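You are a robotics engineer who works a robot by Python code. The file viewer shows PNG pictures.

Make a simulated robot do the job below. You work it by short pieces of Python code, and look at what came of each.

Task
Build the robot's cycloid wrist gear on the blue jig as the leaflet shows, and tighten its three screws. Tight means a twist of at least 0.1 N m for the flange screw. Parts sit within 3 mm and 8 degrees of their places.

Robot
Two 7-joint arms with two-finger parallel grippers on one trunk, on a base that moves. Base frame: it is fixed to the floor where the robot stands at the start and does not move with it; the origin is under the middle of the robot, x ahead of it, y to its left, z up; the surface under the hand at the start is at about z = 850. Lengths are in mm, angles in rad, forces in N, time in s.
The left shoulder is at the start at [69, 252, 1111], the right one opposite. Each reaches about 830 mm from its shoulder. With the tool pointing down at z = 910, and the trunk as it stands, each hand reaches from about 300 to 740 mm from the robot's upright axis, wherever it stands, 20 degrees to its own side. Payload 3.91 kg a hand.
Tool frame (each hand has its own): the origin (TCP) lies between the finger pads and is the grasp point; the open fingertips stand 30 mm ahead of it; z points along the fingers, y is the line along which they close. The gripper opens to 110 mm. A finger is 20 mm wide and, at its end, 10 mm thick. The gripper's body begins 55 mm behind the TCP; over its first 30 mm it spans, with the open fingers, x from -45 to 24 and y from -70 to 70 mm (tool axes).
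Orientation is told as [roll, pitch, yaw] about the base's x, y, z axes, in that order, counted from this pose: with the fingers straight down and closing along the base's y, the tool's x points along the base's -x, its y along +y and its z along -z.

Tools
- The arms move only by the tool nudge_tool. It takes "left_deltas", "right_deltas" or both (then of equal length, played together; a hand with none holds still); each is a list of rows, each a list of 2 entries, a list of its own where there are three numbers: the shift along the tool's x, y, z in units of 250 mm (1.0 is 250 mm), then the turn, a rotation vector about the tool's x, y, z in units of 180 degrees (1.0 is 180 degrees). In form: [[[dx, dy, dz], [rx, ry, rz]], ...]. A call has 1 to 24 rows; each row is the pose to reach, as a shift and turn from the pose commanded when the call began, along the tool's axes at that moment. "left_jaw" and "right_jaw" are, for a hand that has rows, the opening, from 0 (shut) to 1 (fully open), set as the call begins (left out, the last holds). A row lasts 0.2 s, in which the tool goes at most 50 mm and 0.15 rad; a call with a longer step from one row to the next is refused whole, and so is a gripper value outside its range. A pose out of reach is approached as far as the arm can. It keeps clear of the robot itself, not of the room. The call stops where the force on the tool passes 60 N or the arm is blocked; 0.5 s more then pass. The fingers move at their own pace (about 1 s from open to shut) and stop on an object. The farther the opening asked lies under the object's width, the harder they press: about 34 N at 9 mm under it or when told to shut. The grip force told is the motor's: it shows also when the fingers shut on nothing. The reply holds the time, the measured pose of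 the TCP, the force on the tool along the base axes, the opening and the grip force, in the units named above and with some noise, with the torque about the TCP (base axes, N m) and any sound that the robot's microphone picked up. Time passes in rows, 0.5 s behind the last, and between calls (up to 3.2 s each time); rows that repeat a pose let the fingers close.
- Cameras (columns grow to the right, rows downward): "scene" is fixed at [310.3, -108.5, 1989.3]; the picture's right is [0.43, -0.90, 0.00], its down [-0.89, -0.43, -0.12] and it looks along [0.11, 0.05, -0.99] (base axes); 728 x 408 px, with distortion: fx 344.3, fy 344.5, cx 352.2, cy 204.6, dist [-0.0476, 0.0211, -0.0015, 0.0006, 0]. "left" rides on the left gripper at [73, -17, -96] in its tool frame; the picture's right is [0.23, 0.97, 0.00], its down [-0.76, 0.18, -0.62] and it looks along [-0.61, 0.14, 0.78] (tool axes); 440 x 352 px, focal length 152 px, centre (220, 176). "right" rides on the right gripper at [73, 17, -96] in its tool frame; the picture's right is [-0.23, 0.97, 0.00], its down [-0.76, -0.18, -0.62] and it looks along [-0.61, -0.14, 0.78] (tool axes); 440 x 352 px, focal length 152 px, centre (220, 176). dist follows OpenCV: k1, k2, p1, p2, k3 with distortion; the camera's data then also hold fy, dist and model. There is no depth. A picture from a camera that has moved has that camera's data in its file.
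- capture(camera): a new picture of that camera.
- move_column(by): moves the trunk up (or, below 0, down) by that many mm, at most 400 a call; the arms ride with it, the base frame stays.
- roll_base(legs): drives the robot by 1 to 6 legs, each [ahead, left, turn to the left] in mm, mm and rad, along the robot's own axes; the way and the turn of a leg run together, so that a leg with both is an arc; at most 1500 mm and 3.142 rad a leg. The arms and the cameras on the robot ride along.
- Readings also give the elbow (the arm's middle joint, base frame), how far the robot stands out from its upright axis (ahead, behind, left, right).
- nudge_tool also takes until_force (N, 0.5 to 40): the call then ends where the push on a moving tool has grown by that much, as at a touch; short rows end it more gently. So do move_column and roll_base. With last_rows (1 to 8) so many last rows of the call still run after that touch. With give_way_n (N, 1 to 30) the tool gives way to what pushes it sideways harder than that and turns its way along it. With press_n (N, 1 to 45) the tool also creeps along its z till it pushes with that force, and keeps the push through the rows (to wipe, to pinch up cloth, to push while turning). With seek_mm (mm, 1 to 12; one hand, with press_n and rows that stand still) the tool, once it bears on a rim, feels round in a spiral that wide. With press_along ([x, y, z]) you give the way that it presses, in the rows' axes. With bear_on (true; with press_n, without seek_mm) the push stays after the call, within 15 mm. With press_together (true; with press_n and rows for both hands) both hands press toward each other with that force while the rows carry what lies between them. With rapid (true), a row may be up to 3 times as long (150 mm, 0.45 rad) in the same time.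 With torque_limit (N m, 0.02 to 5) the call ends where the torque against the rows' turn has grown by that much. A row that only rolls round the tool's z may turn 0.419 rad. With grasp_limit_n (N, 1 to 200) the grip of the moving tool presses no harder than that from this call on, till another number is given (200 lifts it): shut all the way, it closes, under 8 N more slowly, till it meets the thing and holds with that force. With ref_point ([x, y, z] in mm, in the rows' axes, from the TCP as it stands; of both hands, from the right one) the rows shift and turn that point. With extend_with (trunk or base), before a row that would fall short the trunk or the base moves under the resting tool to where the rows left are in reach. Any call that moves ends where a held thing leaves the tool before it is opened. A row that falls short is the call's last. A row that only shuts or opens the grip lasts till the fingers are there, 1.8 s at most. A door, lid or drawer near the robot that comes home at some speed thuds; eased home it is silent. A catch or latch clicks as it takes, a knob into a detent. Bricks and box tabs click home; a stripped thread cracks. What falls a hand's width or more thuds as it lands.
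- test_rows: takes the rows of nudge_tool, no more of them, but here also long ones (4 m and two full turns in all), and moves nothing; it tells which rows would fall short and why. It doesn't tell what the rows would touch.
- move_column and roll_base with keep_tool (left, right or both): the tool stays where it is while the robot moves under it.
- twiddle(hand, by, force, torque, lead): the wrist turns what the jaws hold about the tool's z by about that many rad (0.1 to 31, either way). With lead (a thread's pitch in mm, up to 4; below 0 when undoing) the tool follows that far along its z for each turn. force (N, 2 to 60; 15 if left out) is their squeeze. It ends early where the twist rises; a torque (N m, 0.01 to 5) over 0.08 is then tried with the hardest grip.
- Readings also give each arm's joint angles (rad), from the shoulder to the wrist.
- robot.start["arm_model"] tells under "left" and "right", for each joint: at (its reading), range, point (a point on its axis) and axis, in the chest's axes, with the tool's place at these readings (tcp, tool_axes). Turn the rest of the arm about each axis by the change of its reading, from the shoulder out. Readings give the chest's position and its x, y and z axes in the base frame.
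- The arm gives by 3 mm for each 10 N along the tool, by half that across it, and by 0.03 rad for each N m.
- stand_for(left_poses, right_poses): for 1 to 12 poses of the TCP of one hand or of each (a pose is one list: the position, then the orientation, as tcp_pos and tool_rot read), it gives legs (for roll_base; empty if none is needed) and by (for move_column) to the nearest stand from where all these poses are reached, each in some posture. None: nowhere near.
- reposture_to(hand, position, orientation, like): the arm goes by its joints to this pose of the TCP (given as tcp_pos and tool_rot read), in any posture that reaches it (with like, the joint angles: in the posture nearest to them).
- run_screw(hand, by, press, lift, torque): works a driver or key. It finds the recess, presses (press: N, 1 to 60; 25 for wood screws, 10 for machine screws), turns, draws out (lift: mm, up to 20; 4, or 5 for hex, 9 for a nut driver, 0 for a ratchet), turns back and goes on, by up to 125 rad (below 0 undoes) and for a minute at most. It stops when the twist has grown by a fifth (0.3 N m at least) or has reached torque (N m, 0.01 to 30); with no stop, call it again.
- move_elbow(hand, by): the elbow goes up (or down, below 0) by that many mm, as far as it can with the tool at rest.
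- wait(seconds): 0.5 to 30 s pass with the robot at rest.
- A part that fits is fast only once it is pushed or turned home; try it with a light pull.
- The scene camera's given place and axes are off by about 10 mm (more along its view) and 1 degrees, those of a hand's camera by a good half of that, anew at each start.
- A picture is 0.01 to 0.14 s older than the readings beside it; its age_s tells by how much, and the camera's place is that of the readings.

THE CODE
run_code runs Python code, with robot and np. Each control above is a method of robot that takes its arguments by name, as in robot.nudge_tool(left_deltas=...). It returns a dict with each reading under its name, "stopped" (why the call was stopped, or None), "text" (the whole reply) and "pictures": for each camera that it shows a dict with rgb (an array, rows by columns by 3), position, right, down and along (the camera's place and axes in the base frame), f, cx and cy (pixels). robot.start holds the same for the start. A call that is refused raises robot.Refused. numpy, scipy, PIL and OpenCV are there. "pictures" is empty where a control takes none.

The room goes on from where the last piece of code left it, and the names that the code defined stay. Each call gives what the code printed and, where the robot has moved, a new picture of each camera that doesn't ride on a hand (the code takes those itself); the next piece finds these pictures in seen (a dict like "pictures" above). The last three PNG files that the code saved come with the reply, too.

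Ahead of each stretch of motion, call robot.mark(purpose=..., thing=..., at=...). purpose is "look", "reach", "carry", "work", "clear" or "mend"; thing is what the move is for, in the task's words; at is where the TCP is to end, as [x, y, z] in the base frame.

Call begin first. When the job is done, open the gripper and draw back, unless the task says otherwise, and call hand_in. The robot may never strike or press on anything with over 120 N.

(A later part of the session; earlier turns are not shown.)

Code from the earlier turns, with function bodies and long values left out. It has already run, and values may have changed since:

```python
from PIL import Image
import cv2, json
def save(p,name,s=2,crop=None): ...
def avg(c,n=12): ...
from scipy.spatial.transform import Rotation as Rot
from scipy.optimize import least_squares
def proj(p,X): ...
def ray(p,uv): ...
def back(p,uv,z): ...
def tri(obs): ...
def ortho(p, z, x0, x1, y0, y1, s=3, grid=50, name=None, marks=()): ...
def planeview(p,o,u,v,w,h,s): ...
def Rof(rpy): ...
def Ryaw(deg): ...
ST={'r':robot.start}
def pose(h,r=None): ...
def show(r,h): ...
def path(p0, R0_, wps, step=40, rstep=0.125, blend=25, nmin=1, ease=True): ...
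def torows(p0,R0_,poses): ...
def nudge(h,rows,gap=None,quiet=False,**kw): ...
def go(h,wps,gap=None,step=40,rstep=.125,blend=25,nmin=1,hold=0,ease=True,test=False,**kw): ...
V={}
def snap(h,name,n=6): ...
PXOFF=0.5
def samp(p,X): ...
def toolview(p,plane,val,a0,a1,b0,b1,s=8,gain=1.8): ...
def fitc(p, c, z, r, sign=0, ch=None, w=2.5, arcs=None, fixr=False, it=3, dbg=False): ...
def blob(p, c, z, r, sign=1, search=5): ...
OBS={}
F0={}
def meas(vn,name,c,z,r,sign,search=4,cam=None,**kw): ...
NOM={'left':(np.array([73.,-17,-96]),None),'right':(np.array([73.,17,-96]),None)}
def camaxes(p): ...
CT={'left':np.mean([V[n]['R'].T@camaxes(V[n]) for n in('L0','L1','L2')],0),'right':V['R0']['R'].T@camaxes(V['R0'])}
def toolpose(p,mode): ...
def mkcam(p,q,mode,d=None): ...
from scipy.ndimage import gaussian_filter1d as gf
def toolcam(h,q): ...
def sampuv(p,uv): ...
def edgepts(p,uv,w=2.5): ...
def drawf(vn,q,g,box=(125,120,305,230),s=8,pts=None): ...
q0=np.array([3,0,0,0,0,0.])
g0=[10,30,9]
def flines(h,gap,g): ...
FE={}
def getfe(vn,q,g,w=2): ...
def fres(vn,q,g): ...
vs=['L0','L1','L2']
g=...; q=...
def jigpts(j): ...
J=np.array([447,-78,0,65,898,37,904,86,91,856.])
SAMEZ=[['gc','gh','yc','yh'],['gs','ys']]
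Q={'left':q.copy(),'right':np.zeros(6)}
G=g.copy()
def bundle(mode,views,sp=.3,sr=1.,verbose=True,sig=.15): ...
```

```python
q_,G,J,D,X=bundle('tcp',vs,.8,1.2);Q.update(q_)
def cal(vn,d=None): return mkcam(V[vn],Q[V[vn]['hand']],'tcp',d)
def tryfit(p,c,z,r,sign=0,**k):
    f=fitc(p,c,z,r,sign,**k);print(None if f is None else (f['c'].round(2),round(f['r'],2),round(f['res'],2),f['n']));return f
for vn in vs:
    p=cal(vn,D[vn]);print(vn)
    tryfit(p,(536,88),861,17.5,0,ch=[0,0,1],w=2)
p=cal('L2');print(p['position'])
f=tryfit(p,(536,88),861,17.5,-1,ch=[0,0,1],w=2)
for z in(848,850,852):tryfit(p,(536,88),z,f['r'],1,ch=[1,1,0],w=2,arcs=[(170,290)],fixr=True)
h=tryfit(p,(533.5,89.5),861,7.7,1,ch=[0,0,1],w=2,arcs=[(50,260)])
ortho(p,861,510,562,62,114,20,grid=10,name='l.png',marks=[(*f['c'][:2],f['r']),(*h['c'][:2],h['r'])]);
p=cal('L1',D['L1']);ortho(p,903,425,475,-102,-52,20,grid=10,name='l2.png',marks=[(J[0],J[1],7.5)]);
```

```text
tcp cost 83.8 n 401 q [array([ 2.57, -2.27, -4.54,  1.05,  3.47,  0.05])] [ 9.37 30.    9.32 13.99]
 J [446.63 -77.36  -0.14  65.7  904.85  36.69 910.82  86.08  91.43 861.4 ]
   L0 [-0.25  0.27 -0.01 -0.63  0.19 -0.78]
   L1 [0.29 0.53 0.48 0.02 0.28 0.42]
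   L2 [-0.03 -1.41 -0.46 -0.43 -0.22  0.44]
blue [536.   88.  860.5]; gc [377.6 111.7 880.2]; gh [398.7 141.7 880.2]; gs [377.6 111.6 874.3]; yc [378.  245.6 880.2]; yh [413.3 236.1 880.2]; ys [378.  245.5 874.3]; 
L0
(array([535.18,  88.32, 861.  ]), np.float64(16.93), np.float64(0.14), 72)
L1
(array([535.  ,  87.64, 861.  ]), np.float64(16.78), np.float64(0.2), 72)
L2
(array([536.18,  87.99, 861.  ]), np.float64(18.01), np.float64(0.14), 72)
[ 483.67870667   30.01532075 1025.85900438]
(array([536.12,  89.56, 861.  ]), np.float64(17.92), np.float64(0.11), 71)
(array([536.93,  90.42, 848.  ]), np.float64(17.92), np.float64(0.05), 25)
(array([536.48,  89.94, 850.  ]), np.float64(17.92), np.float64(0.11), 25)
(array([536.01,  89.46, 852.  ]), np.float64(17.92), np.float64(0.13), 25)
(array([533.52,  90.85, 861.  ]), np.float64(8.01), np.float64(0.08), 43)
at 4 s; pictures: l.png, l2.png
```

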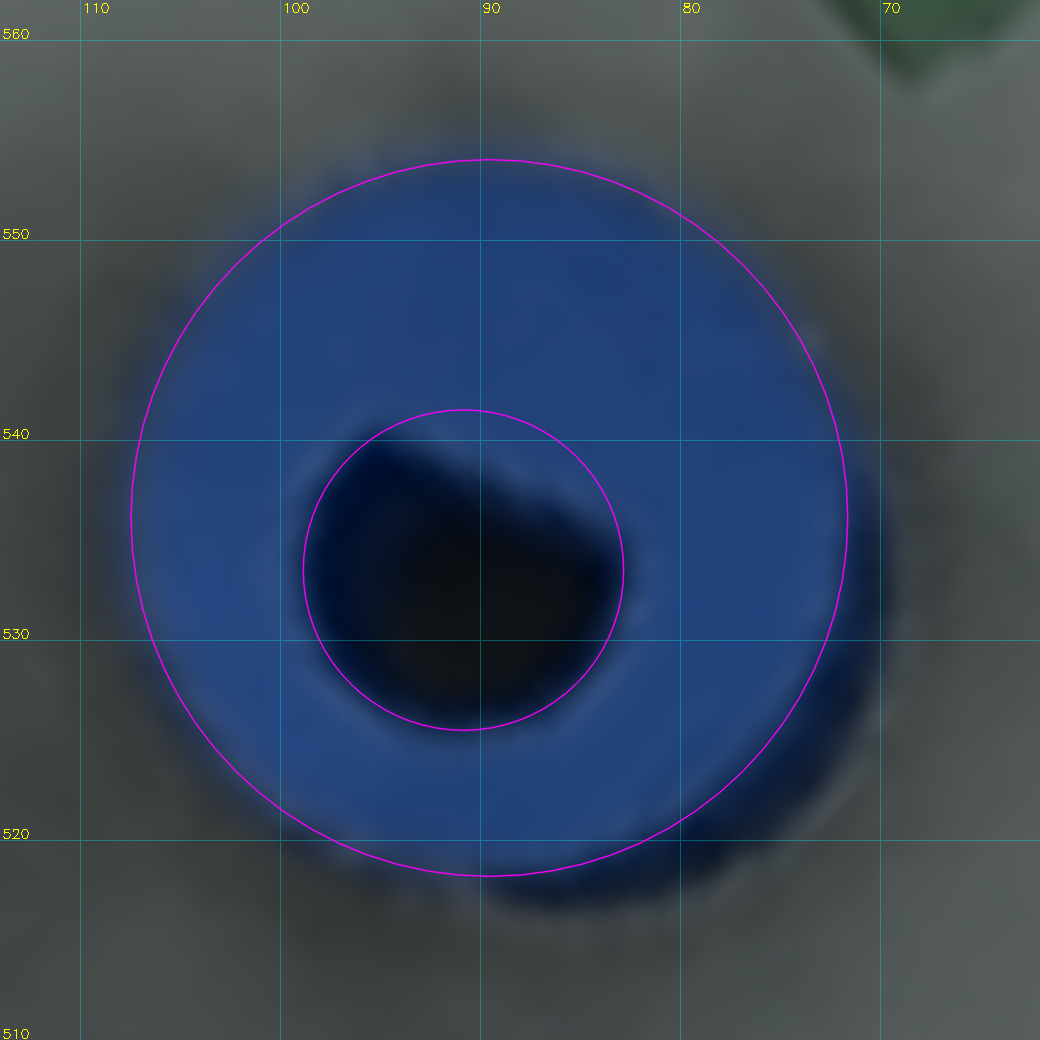

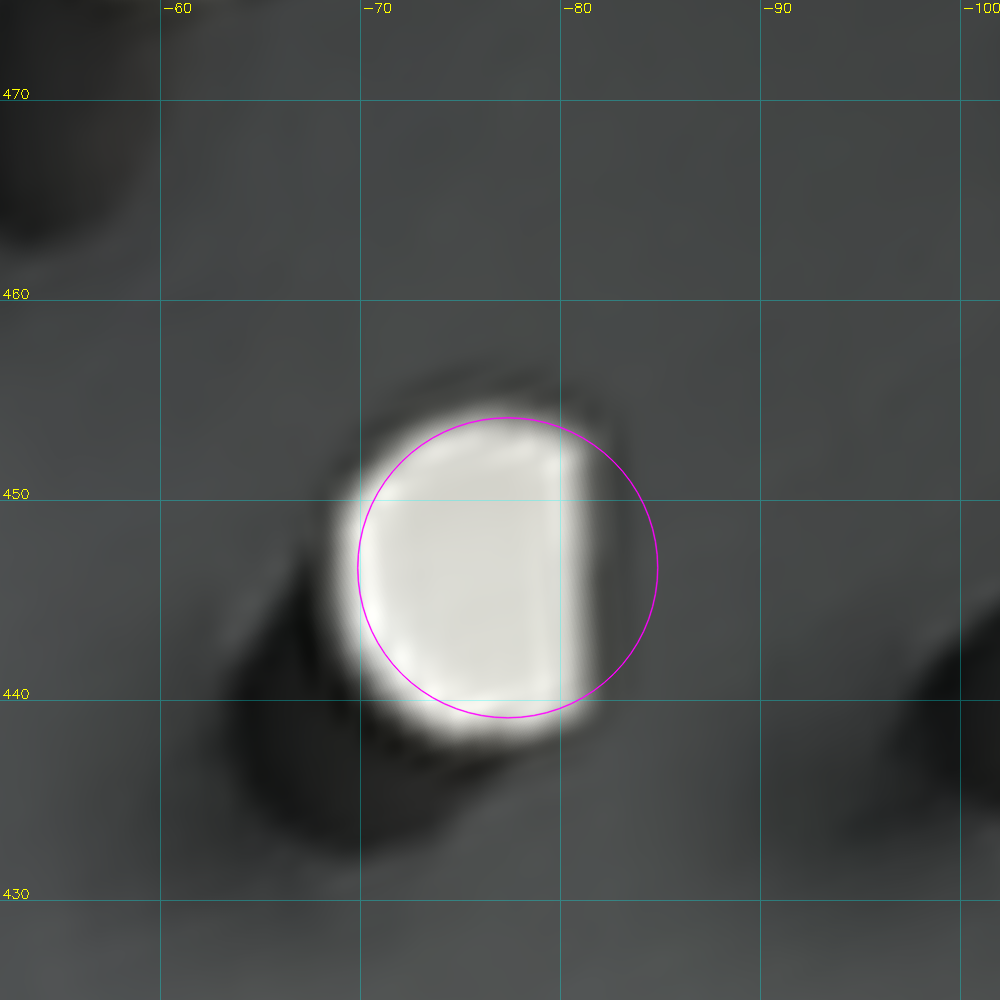

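```python
robot.mark(purpose='reach',thing='blue cam',at=[536,89.5,883])
r=go('left',[([536.1,89.5,883],35)],gap=48,step=18)
def grip(h,gap=0,n=1,**kw): return nudge(h,[[[0,0,0],[0,0,0]]]*n,gap,**kw)
L3=snap('left','L3');p=cal('L3')
f=tryfit(p,(536,89),861,18,-1,ch=[0,0,1],w=2)
save(L3,'l.png',3.5)
```

```text
t 5.1 stop: None | left [535.2, 88.8, 883.9] [-0.23 -0.23 35.18] F [-0.1, 0.5, -0.1] T [-0.01, -0.05, 0.02] gap 48.0 gf 0.1
   > left joints allow a turn about the tool's z of: [4.712, -1.222]
L3 cam in tool [ 72.04 -17.73 -95.32] [-0.6067  0.1405  0.7825] [0.2273 0.9737 0.0014]
(array([534.29,  88.16, 861.  ]), np.float64(17.72), np.float64(0.08), 72)
at 5 s; pictures: scene, l.png
```

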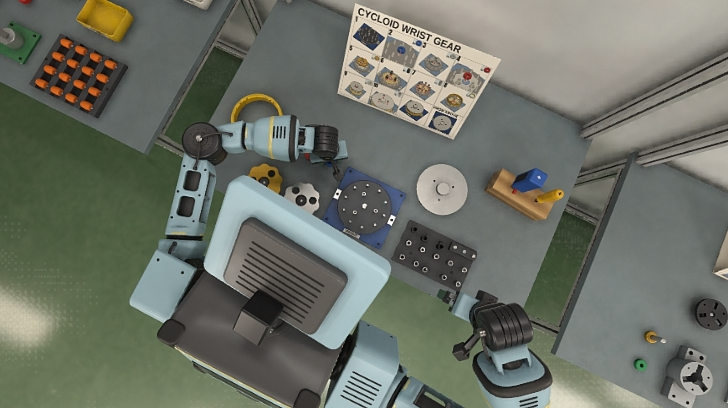

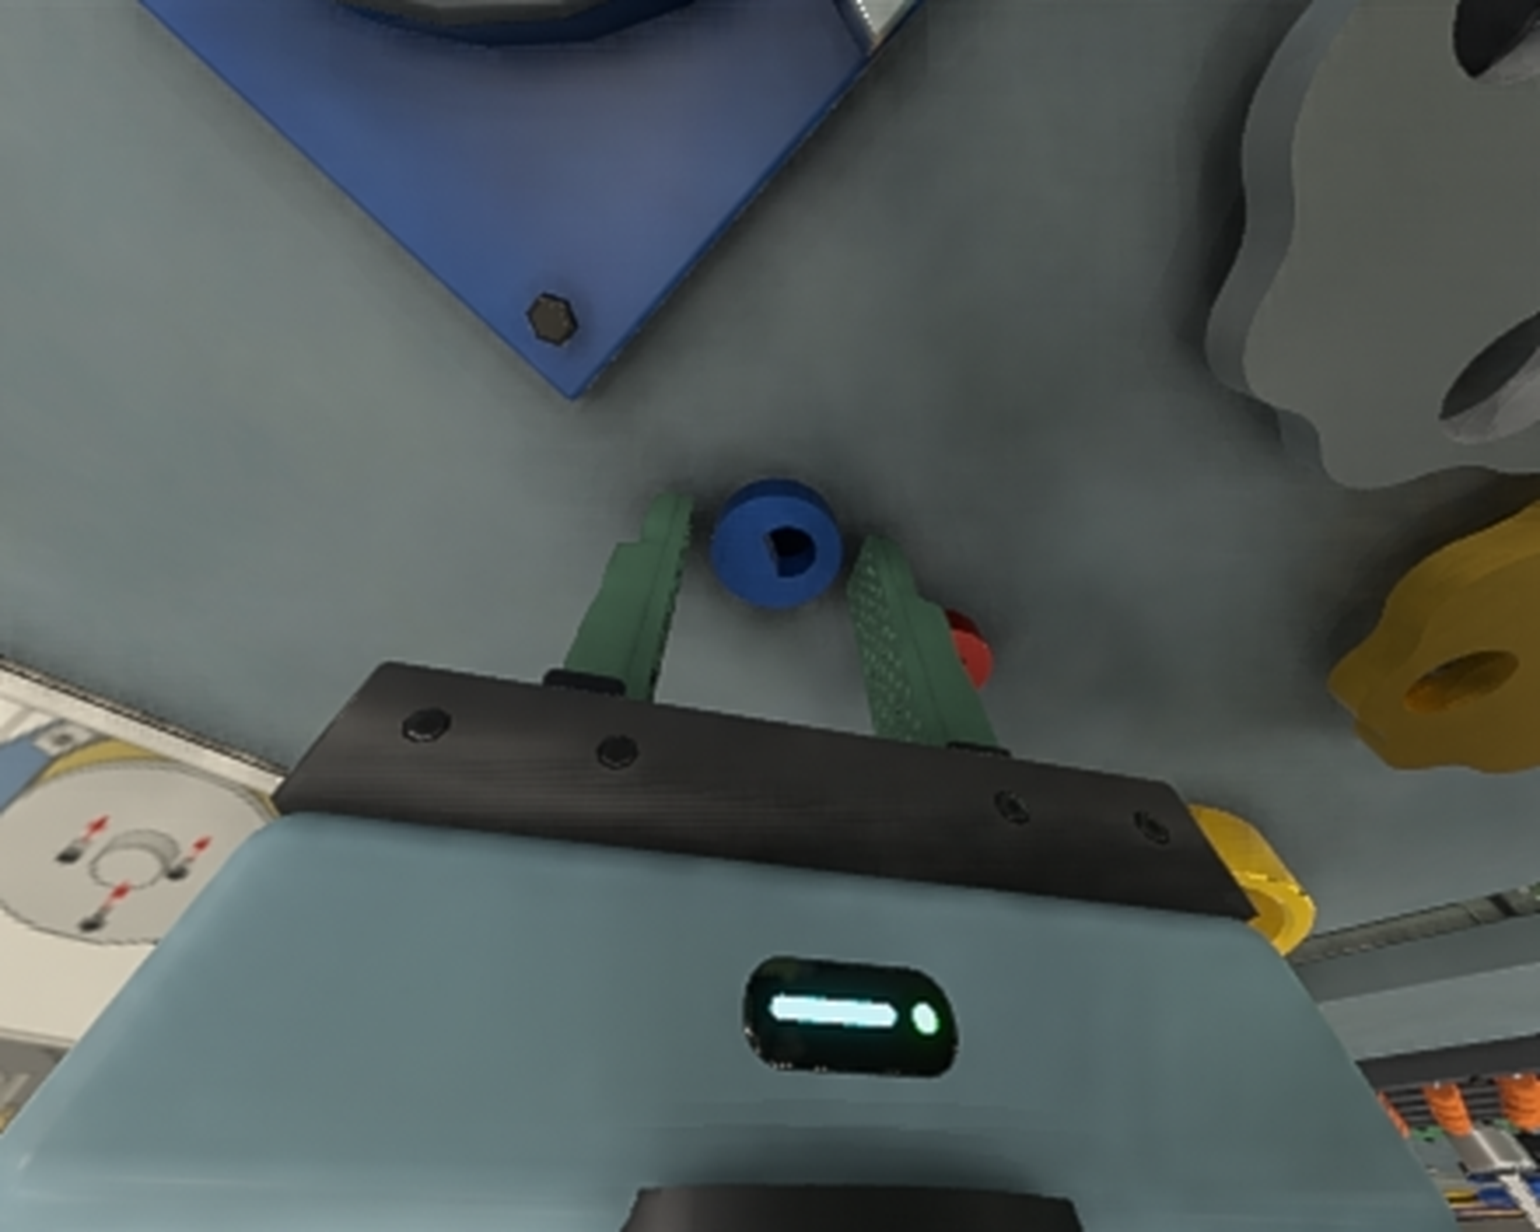

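```python
r=go('left',[(pose('left')[0]+[-.6,-.5,-1.3],35)],gap=0,hold=3)
L4=snap('left','L4');p=cal('L4')
f=tryfit(p,(535,88),860,18,-1,ch=[0,0,1],w=2)
ortho(p,860,510,562,62,114,20,grid=10,name='l.png',marks=[(*f['c'][:2],f['r'])]);
```

```text
t 5.9 stop: None | left [536.3, 89.1, 882.8] [ 0.11  0.11 35.24] F [-0.5, 0.6, 2.9] T [-0.01, 0.01, -0.03] gap 34.6 gf 34.5
   > left joints allow a turn about the tool's z of: [4.712, -1.222]
L4 cam in tool [ 74.52 -17.33 -95.59] [-0.6058  0.139   0.7834] [0.226  0.9742 0.0019]
(array([536.27,  89.18, 860.  ]), np.float64(17.87), np.float64(0.2), 65)
at 6 s; pictures: scene, l.png
```

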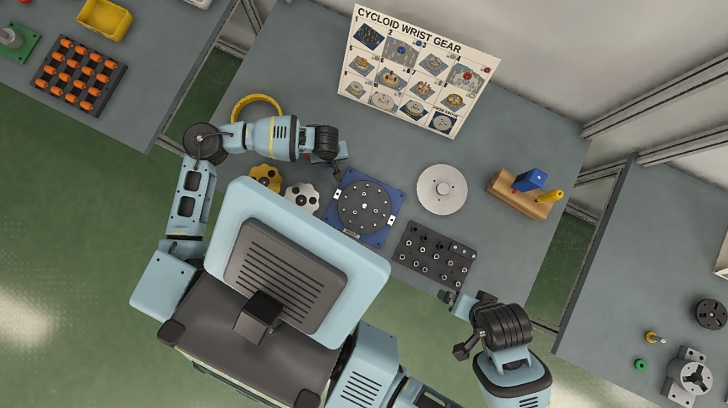

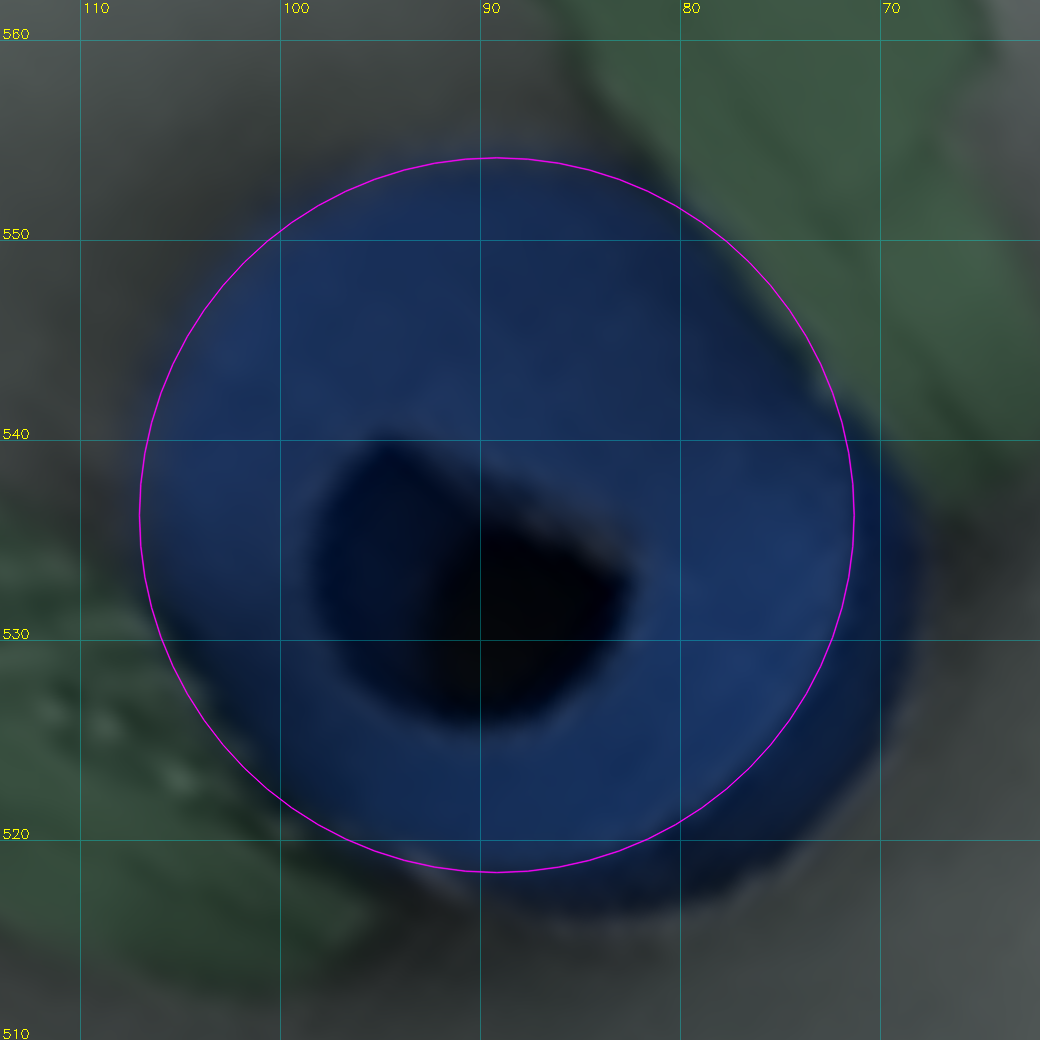

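```python
CMD={'left':(np.array([535.7,88.5,882.5]),Ryaw(35.1)),'right':(np.array([308.3,-393,1170.1]),Ryaw(0))}
def yawof(R): return np.degrees(np.arctan2(-R[1,0],-R[0,0]))
def campose(h):
    p=robot.capture(camera=h)['pictures'][h];p['hand']=h;return toolpose(p,'cam')
def resync(h,R=None):
    a,Ra=pose(h);b,Rb=campose(h);CMD[h]=((a+b)/2,CMD[h][1] if R is None else R)
def go(h,wps,gap=None,step=40,rstep=.125,blend=25,nmin=1,hold=0,ease=True,test=False,pre=0,**kw):
    p0,R0_=CMD[h]
    ps=[(p0,R0_)]*pre+path(p0,R0_,wps,step,rstep,blend,nmin,ease);ps+=[ps[-1]]*hold
    rows=torows(p0,R0_,ps)
    if test: return robot.test_rows(**{h+'_deltas':rows})['text']
    assert len(rows)<=24,len(rows)
    r=nudge(h,rows,gap,**kw);CMD[h]=ps[-1]
    if r['stopped'] or 'press_n' in kw or 'give_way_n' in kw or np.linalg.norm(pose(h)[0]-ps[-1][0])>6: resync(h);print('   resync',CMD[h][0].round(1))
    return r
def snap(h,name,n=6):
    p=avg(h,n);p.pop('all');p['rtcp'],p['rR']=pose(h);p['gap']=ST['r'][h+'_finger_gap'];p['hand']=h;V[name]=p
    p['ctcp'],p['cR']=toolpose(p,'cam');p['cmd']=CMD[h];p['tcp'],p['R']=CMD[h]
    e=lambda R:np.degrees(Rot.from_matrix(R@CMD[h][1].T).as_rotvec()).round(2)
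    print(name,'cmd',CMD[h][0].round(1),'yaw %.1f'%yawof(CMD[h][1]),'| read-cmd',(p['rtcp']-CMD[h][0]).round(1),e(p['rR']),'| cam-cmd',(p['ctcp']-CMD[h][0]).round(1),e(p['cR']))
    return p
robot.mark(purpose='carry',thing='blue cam',at=[447,-80,955])
r=go('left',[([535,86,945],32),([446.8,-80.5,962],-30.5)],blend=35)
L5=snap('left','L5');save(L5,'l.png',3.5)
```

```text
t 8.6 stop: None | left [445.1, -80.5, 961.0] [ -0.06   0.17 -30.37] F [-0.5, 0.1, 0.0] T [0.01, -0.03, -0.04] gap 34.6 gf 34.4
   > left joints allow a turn about the tool's z of: [3.84, -2.269]
L5 cmd [446.8 -80.5 962. ] yaw -30.5 | read-cmd [-1.7  0.  -1. ] [0.04 0.18 0.13] | cam-cmd [-1.1 -2.3 -2.4] [-0.18  0.23  0.05]
at 9 s; pictures: scene, l.png
```

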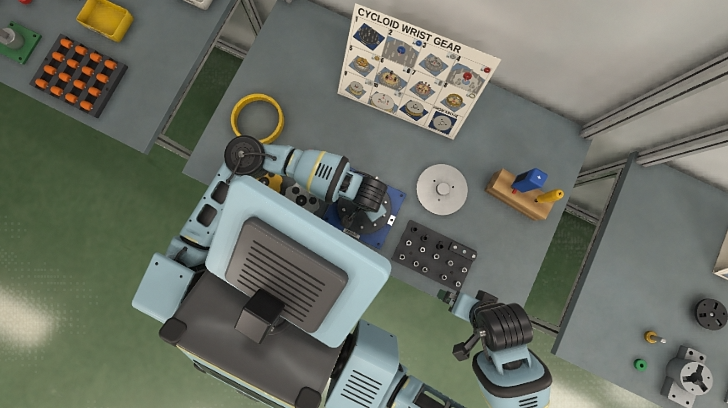

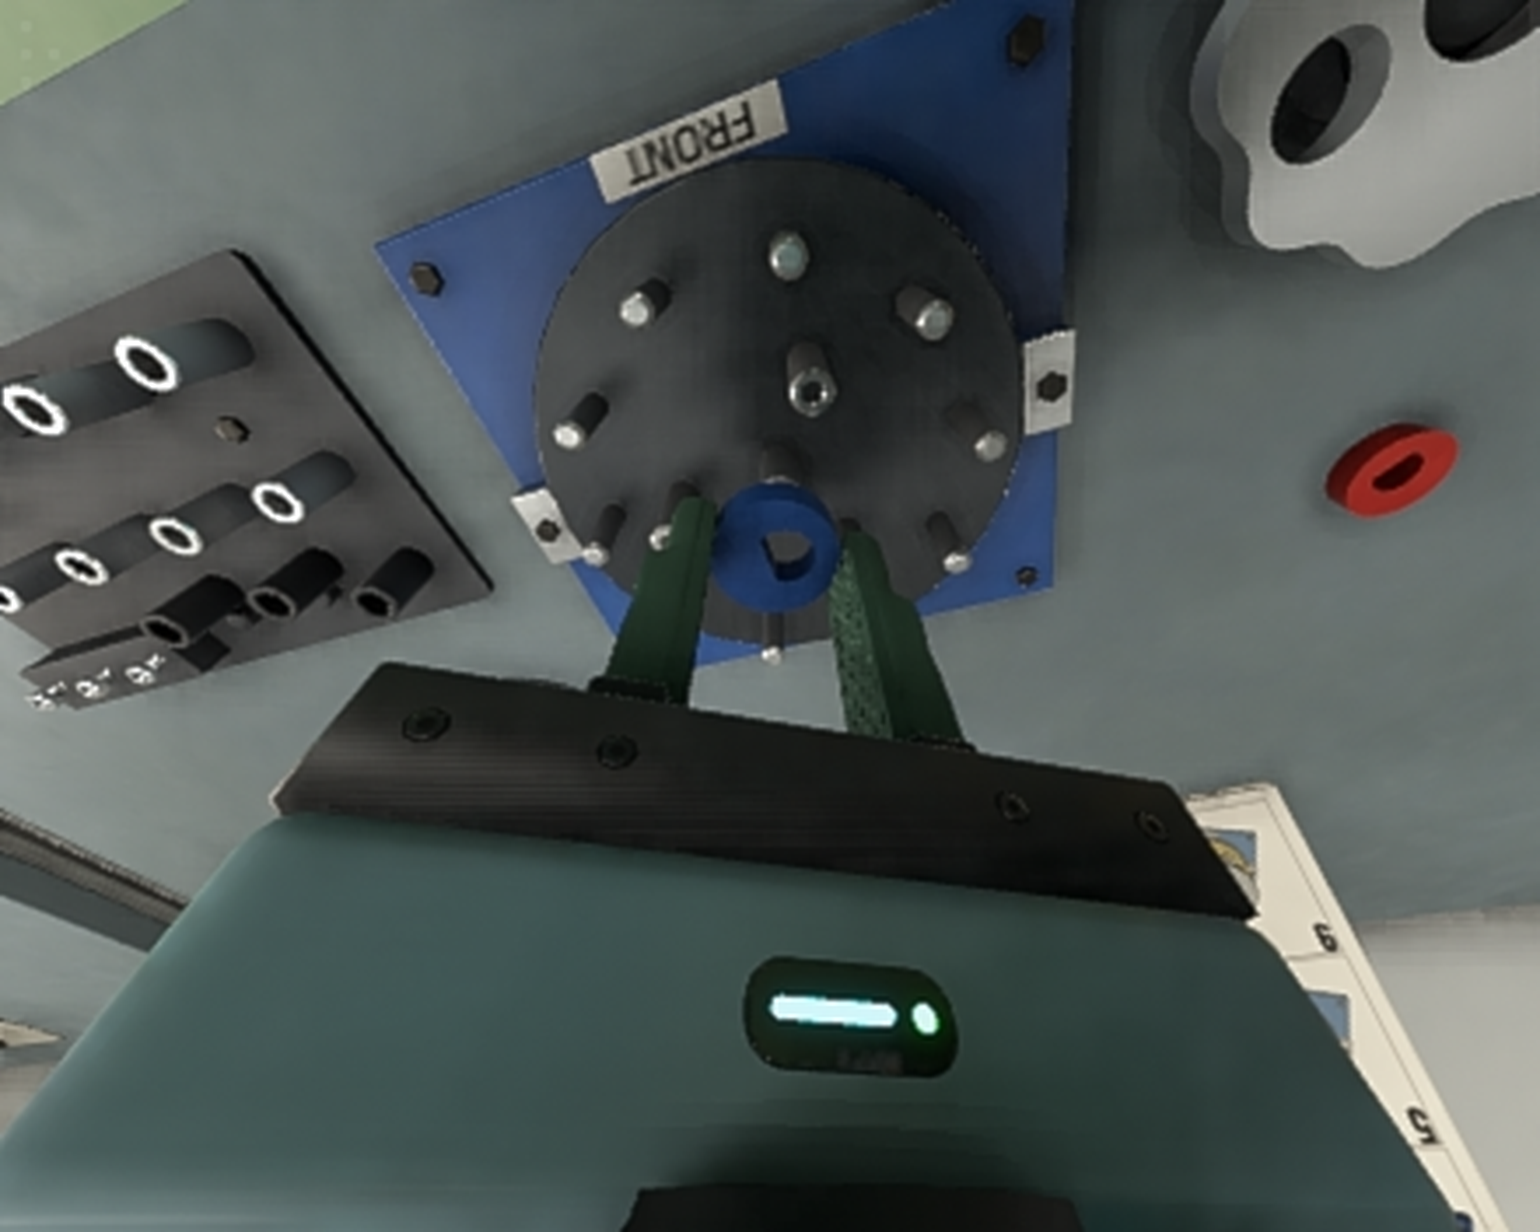

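```python
def avgR(Rs): return Rot.from_matrix(np.array(Rs)).mean().as_matrix()
def setavg(vn):
    p=V[vn]
    if 'rtcp' not in p: p['rtcp'],p['rR']=p['tcp'],p['R'];p['ctcp'],p['cR']=toolpose(p,'cam')
    p['tcp']=(p['rtcp']+p['ctcp'])/2;p['R']=avgR([p['rR'],p['cR']])
for v in V:setavg(v)
def measjig(vn,pins=range(10),posts=range(3),bolts=range(4),search=4,d=None):
    p=cal(vn,d);Xj=jigpts(J)
    for k in pins: meas(vn,'pin%d'%k,Xj['pin%d'%k],J[4],3.4,-1,search,cam=p,w=1.8)
    for k in posts: meas(vn,'post%d'%k,Xj['post%d'%k],J[6],5.7,-1,search,cam=p,w=1.8)
    for k in bolts: meas(vn,'bolt%d'%k,Xj['bolt%d'%k],J[9],4.6,1,search,cam=p,w=1.8)
measjig('L5',[0,1,2,3,4,5,7,9],[2],[0,2,3])
for v in('L3','L4'):
    measjig(v,[],[],[0]);meas(v,'blue',(536,88),860,17.9,-1,0,cam=cal(v),ch=[0,0,1],w=2)
meas('L2','blue',(536,89),860,17.9,-1,0,cam=cal('L2'),ch=[0,0,1],w=2)
for v in('L0','L1'):OBS.pop((v,'blue'))
for v in('L3','L4','L5'):getfe(v,Q['left'],G,1.5)
for v in('L4','L5'):
    for k in list(FE[v]):
        if k[:3] in('tip',):FE[v].pop(k)
vs=['L0','L1','L2','L3','L4','L5']
q_,G,J,D,X=bundle('tcp',vs,.7,2);Q.update(q_)
for v in vs: print(v,'read-true',(V[v]['rtcp']-V[v]['tcp']-D[v][:3]).round(1),'cam-true',(V[v]['ctcp']-V[v]['tcp']-D[v][:3]).round(1))
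p=cal('L5',D['L5']);Xj=jigpts(J)
ortho(p,J[4],360,540,-170,20,7,grid=20,name='l.png',marks=[(*Xj['pin%d'%k][:2],3.5) for k in range(10)]);
def tcam(vn):
    p=V[vn];c=toolcam(p['hand'],Q[p['hand']]);c['f32']=p['f32'];return c
Image.fromarray(toolview(cal('L5'),'z',23,-25,25,-25,30,20,2.5)).save('l2.png')
```

```text
L5 pin0 [446.11 -14.44 904.85] r 4.21 res 0.13 n 72
L5 pin1 [407.66 -26.64 904.85] r 4.35 res 0.11 n 72
L5 pin2 [383.52 -59.07 904.85] r 4.39 res 0.11 n 72
L5 pin3 [ 382.56 -100.21  904.85] r 3.22 res 0.18 n 72
L5 pin4 [ 406.16 -133.72  904.85] r 3.26 res 0.15 n 72
L5 pin5 [ 445.48 -146.46  904.85] r 3.47 res 0.17 n 72
L5 pin7 [ 506.87 -101.52  904.85] r 3.68 res 0.21 n 60
L5 pin9 [485.05 -28.04 904.85] r 3.86 res 0.28 n 72
L5 post2 [413.7  -61.41 910.82] r 6.17 res 0.11 n 71
L5 bolt0 [532.27  10.25 861.4 ] r 4.81 res 0.21 n 72
L5 bolt2 [360.14  11.85 861.4 ] r 4.76 res 0.21 n 72
L5 bolt3 [ 358.12 -170.36  861.4 ] r 4.87 res 0.20 n 72
L3 bolt0 [531.74  15.   861.4 ] r 4.76 res 0.18 n 72
L3 blue [535.28  88.29 860.  ] r 17.79 res 0.08 n 71
L4 bolt0 [532.76  14.94 861.4 ] r 4.79 res 0.15 n 72
L4 blue [535.89  88.18 860.  ] r 17.88 res 0.18 n 65
L2 blue [536.26  89.39 860.  ] r 18.05 res 0.13 n 72
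tcp cost 181.7 n 641 q [array([ 2.52, -2.84, -4.83, -1.28,  4.09, -1.86])] [ 9.16 30.    9.82 14.34]
 J [446.54 -77.9   -0.09  66.03 903.92  36.98 909.59  86.8   92.07 859.14]
   L0 [-0.24  0.29  0.54 -1.75  1.44 -0.79]
   L1 [-0.55  0.42 -0.   -1.22  1.06  0.  ]
   L2 [ 0.03 -0.8  -0.11 -1.71 -0.15 -0.72]
   L3 [ 0.45 -0.47  0.09 -0.53 -0.    1.26]
   L4 [-0.31 -0.46  0.1   0.24 -0.01 -0.97]
   L5 [ 0.84  2.57 -0.73 -1.25  0.43  7.96]
blue [538.1  90.4 854.5]; gc [376.8 112.3 878.9]; gh [398.1 142.6 878.9]; gs [376.9 112.2 873. ]; yc [377.  247.2 878.9]; yh [412.6 237.7 878.9]; ys [377.1 247.1 873. ]; 
L0 read-true [ 0.3  0.2 -0.7] cam-true [ 0.2 -0.8 -0.4]
L1 read-true [ 0.1 -0.4 -0.4] cam-true [ 1.1 -0.4  0.4]
L2 read-true [0.  1.  1.3] cam-true [-0.1  0.7 -1.1]
L3 read-true [-1.2  0.6  0.3] cam-true [ 0.3  0.3 -0.4]
L4 read-true [0.7 1.3 0.2] cam-true [-0.1 -0.4 -0.4]
L5 read-true [-1.1 -1.4  1.4] cam-true [-0.6 -3.7  0. ]
at 9 s; pictures: l.png, l2.png
```

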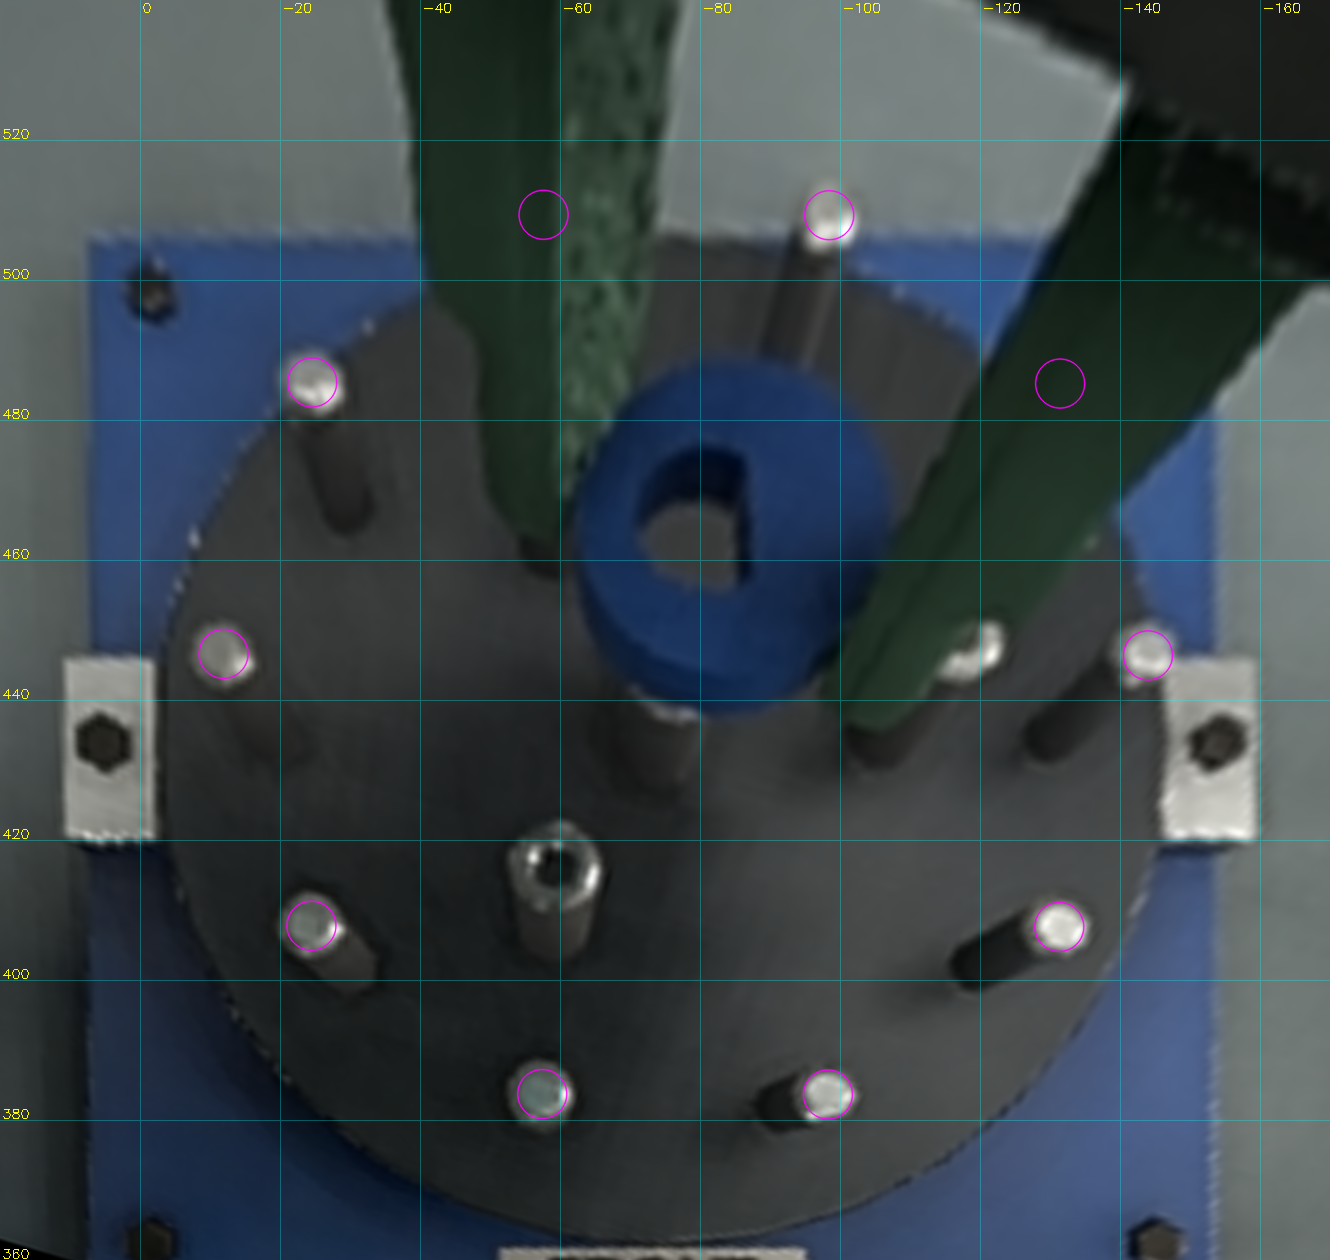

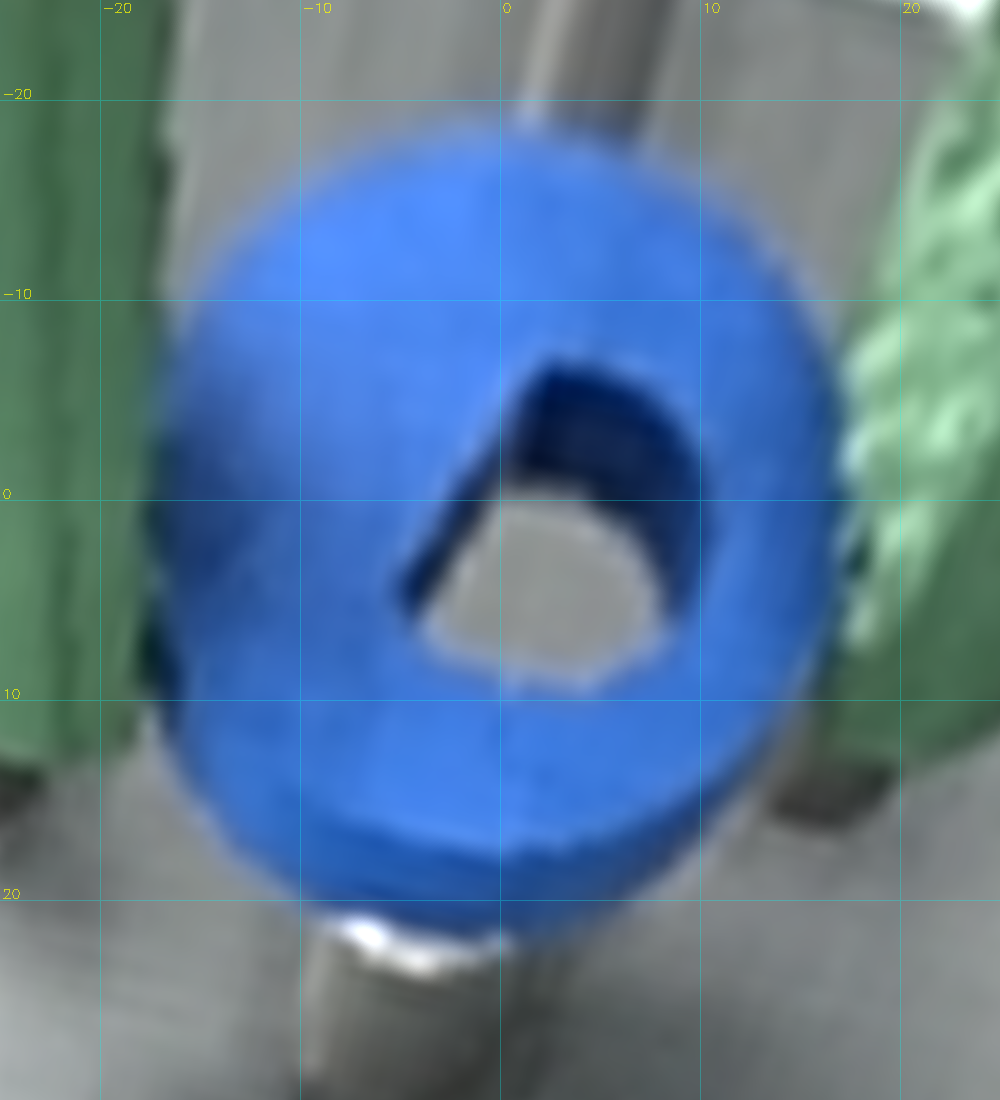

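```python
def fitline(p,a,b,z,ch=[0,0,1],sign=1,w=1.5,n=25):
    a=np.array(a,float);b=np.array(b,float)
    for it in range(2):
        t=(b-a)/np.linalg.norm(b-a);nn=np.array([-t[1],t[0]]);s=np.arange(-w,w+.01,.05);B=np.linspace(a,b,n)
        XY=B[:,None]+nn*s[None,:,None];g=samp(p,np.concatenate([XY,np.full(XY.shape[:2]+(1,),z)],-1))@np.array(ch,float)
        Gd=gf(g,5,axis=1,order=1,mode='nearest');Gd=abs(Gd) if sign==0 else Gd*sign
        m=Gd.max(1);W=np.clip(Gd-.6*m[:,None],0,None);off=(W*s).sum(1)/W.sum(1)
        k=np.polyfit(np.linspace(0,1,n),off,1);a,b=a+nn*k[1],b+nn*(k[0]+k[1])
    return a,b,np.degrees(np.arctan2(*(b-a)[::-1]))
p=cal('L5',D['L5']);T5=p['tcp'];zt=T5[2]-23;print('true tcp',T5,yawof(p['R']))
c0=T5+p['R']@[0,0,23]
f=tryfit(p,c0,zt,17.9,0,w=1.5,arcs=[(-15,40),(130,200),(-90,-40)])
f2=tryfit(p,c0,zt,17.9,-1,ch=[0,0,1],w=1.5)
hh=tryfit(p,T5+p['R']@[1,2.6,23],zt,8,1,ch=[-.7,-.3,1],w=1.5,arcs=[(-25,200)])
hh2=tryfit(p,T5+p['R']@[1,2.6,23],zt,8,0,w=1.5,arcs=[(-25,200)])
c=hh['c']
print(fitline(p,c[:2]+[-5,-4],c[:2]+[5,-4],zt,sign=-1,w=1.2))
for zb in(zt-10,):print(fitline(p,c[:2]+[-5,-4],c[:2]+[0,-4],zb,ch=[1,1,0],sign=1,w=1.2))
for z in(864,868,872):tryfit(p,J[:2],z,86,0,w=3,arcs=[(100,270)])
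p1=cal('L1',D['L1'])
for z in(897,900,903):tryfit(p1,J[:2],z,8,-1,w=2,arcs=[(-20,200)])
print(fitline(p1,J[:2]+[-5,-4],J[:2]+[5,-4],900,ch=[1,1,1],sign=1))
for z in(897,900,903):tryfit(p,J[:2],z,7.8,-1,w=2,arcs=[(150,195)],fixr=True,ch=[1,1,0])
ortho(p,zt,422,472,-105,-55,20,grid=10,name='l.png',marks=[(*f['c'][:2],f['r']),(*hh['c'][:2],hh['r']),(J[0],J[1],.3)]);
```

```text
true tcp [446.22281386 -79.09761097 959.55863573] -29.95021466947577
(array([446.4 , -79.46, 936.56]), np.float64(17.94), np.float64(0.09), 37)
(array([446.69, -79.41, 936.56]), np.float64(18.15), np.float64(0.19), 66)
(array([446.14, -76.53, 936.56]), np.float64(7.98), np.float64(0.07), 46)
(array([446.19, -76.37, 936.56]), np.float64(8.09), np.float64(0.08), 46)
(array([441.14952662, -81.38936355]), array([451.1463038 , -80.78897687]), np.float64(3.4369429391856157))
(array([441.06253933, -81.4269648 ]), array([446.16691634, -81.15838469]), np.float64(3.011989271789111))
(array([448.95, -79.24, 864.  ]), np.float64(89.76), np.float64(0.27), 35)
(array([447.69, -78.89, 868.  ]), np.float64(88.14), np.float64(0.29), 35)
(array([445.97, -78.48, 872.  ]), np.float64(86.2), np.float64(0.24), 35)
(array([447.68, -78.67, 897.  ]), np.float64(8.17), np.float64(0.09), 45)
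(array([446.72, -77.84, 900.  ]), np.float64(8.06), np.float64(0.09), 45)
(array([445.76, -77.01, 903.  ]), np.float64(7.96), np.float64(0.08), 45)
(array([441.54471368, -82.32149871]), array([451.54467107, -82.13447783]), np.float64(1.0714303304875197))
(array([447.52, -77.63, 897.  ]), 7.8, np.float64(0.03), 10)
(array([446.26, -77.32, 900.  ]), 7.8, np.float64(0.03), 10)
(array([445.01, -76.99, 903.  ]), 7.8, np.float64(0.02), 10)
at 9 s; pictures: l.png
```

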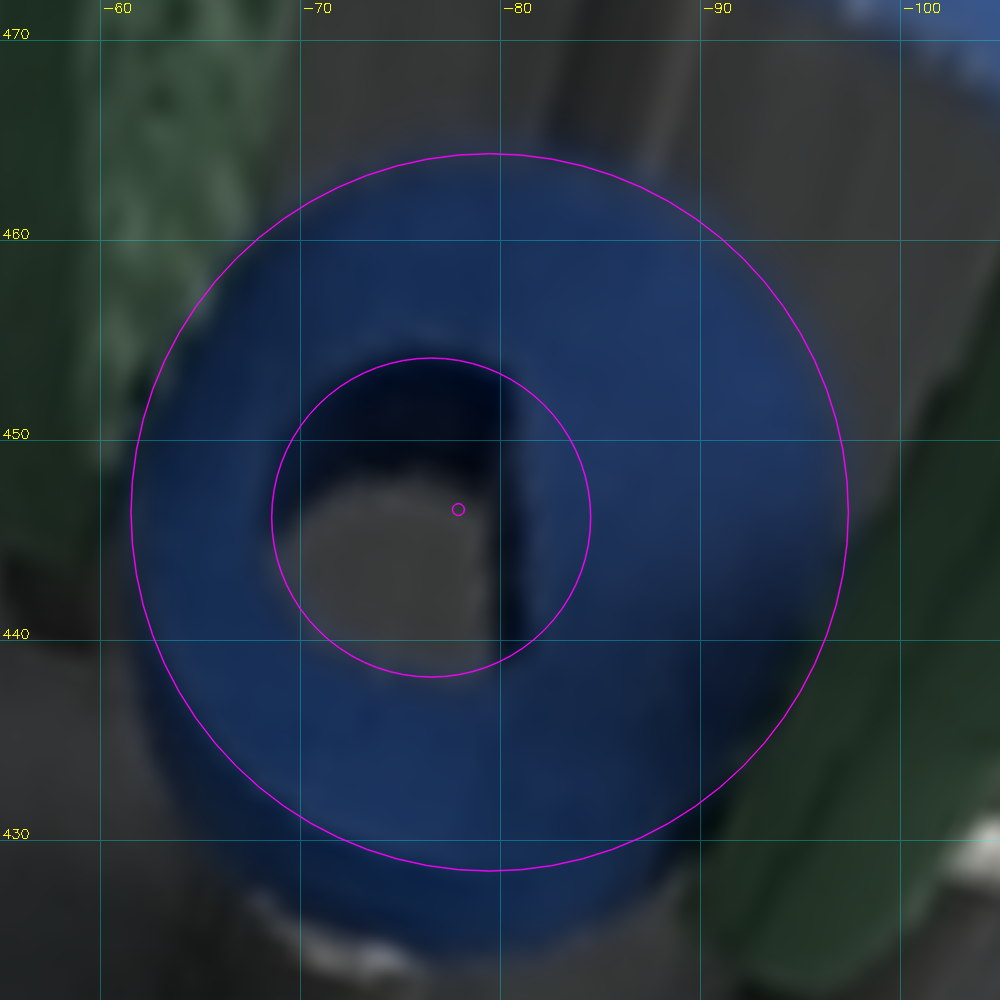

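```python
def rel(h,d,dyaw=0): 
    return (CMD[h][0]+np.array(d,float),Rot.from_rotvec([0,0,np.radians(dyaw)]).as_matrix()@CMD[h][1])
def pnp(vn,sp=1.5,sr=4,feats=None,quiet=False):
    p=V[vn];Xj=jigpts(J);Xj.update(KNOWN);fs=[f for f in Xj if (vn,f) in OBS and (feats is None or f in feats)]
    P3=np.array([Xj[f] for f in fs]);U=np.array([OBS[vn,f] for f in fs])
    s=least_squares(lambda d:np.r_[((proj(cal(vn,d),P3)-U)/.2).ravel(),d[:3]/sp,d[3:]/sr],np.zeros(6),loss='soft_l1')
    D[vn]=s.x;c=cal(vn,s.x)
    if not quiet: print(vn,'pnp',s.x.round(2),'n',len(fs),'rms px %.2f'%(np.sqrt(np.mean(s.fun[:-6]**2))*.2),'true tcp',c['tcp'].round(2),'yaw %.2f'%yawof(c['R']),'tilt',np.degrees(c['R'][:2,2]).round(2),'true-cmd',(c['tcp']-p['cmd'][0]).round(2))
    return c
KNOWN={}
robot.mark(purpose='carry',thing='blue cam',at=[446.5,-80.5,904])
r=go('left',[rel('left',[.25,-1.4,-23.5],-3)],step=15)
L6=snap('left','L6');setavg('L6')
measjig('L6',[0,1,2,3,4,5,7,9],[2],[0,2,3],d=D['L5']);p=pnp('L6')
T=p['tcp'];zt=T[2]-23
hh=tryfit(p,T+p['R']@[1,2.6,23],zt,8,1,ch=[-.7,-.3,1],w=1.5,arcs=[(-25,200)])
ortho(p,zt,422,472,-105,-55,20,grid=10,name='l.png',marks=[(*hh['c'][:2],hh['r']),(J[0],J[1],.3)]);save(L6,'l2.png',3.5)
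```

```text
t 9.7 stop: None | left [446.7, -82.9, 935.6] [ -0.11   0.29 -33.75] F [1.0, -0.1, -0.5] T [0.0, -0.03, -0.01] gap 34.6 gf 34.5
   > left joints allow a turn about the tool's z of: [3.84, -2.094]
L6 cmd [447.  -81.9 938.5] yaw -33.5 | read-cmd [-0.4 -1.  -2.9] [ 0.06  0.3  -0.25] | cam-cmd [-1.  -2.2 -2.1] [-0.15  0.26 -0.22]
L6 pin0 [446.38 -11.28 903.92] r 4.20 res 0.17 n 72
L6 pin1 [407.98 -23.75 903.92] r 4.46 res 0.07 n 72
L6 pin2 [384.55 -56.43 903.92] r 4.51 res 0.06 n 72
L6 pin3 [384.6  -97.55 903.92] r 3.20 res 0.16 n 72
L6 pin4 [ 408.73 -130.28  903.92] r 3.23 res 0.10 n 72
L6 pin5 [ 447.5  -141.98  903.92] r 3.82 res 0.15 n 72
L6 pin7 [506.81 -96.62 903.92] r 2.27 res 0.25 n 72
L6 pin9 [484.68 -23.45 903.92] r 4.24 res 0.12 n 72
L6 post2 [414.75 -58.17 909.59] r 6.09 res 0.12 n 72
L6 bolt0 [533.14  15.7  859.14] r 5.18 res 0.32 n 72
L6 bolt2 [361.23  15.47 859.14] r 3.91 res 0.15 n 59
L6 bolt3 [ 361.36 -168.48  859.14] r 4.91 res 0.20 n 72
L6 pnp [-0.11  1.29  0.5   0.83  2.33  1.86] n 12 rms px 0.53 true tcp [446.25 -82.23 936.52] yaw -33.63 tilt [-0.42  0.01] true-cmd [-0.8  -0.33 -1.98]
(array([446.29, -79.42, 913.52]), np.float64(7.88), np.float64(0.04), 46)
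at 10 s; pictures: scene, l.png, l2.png
```

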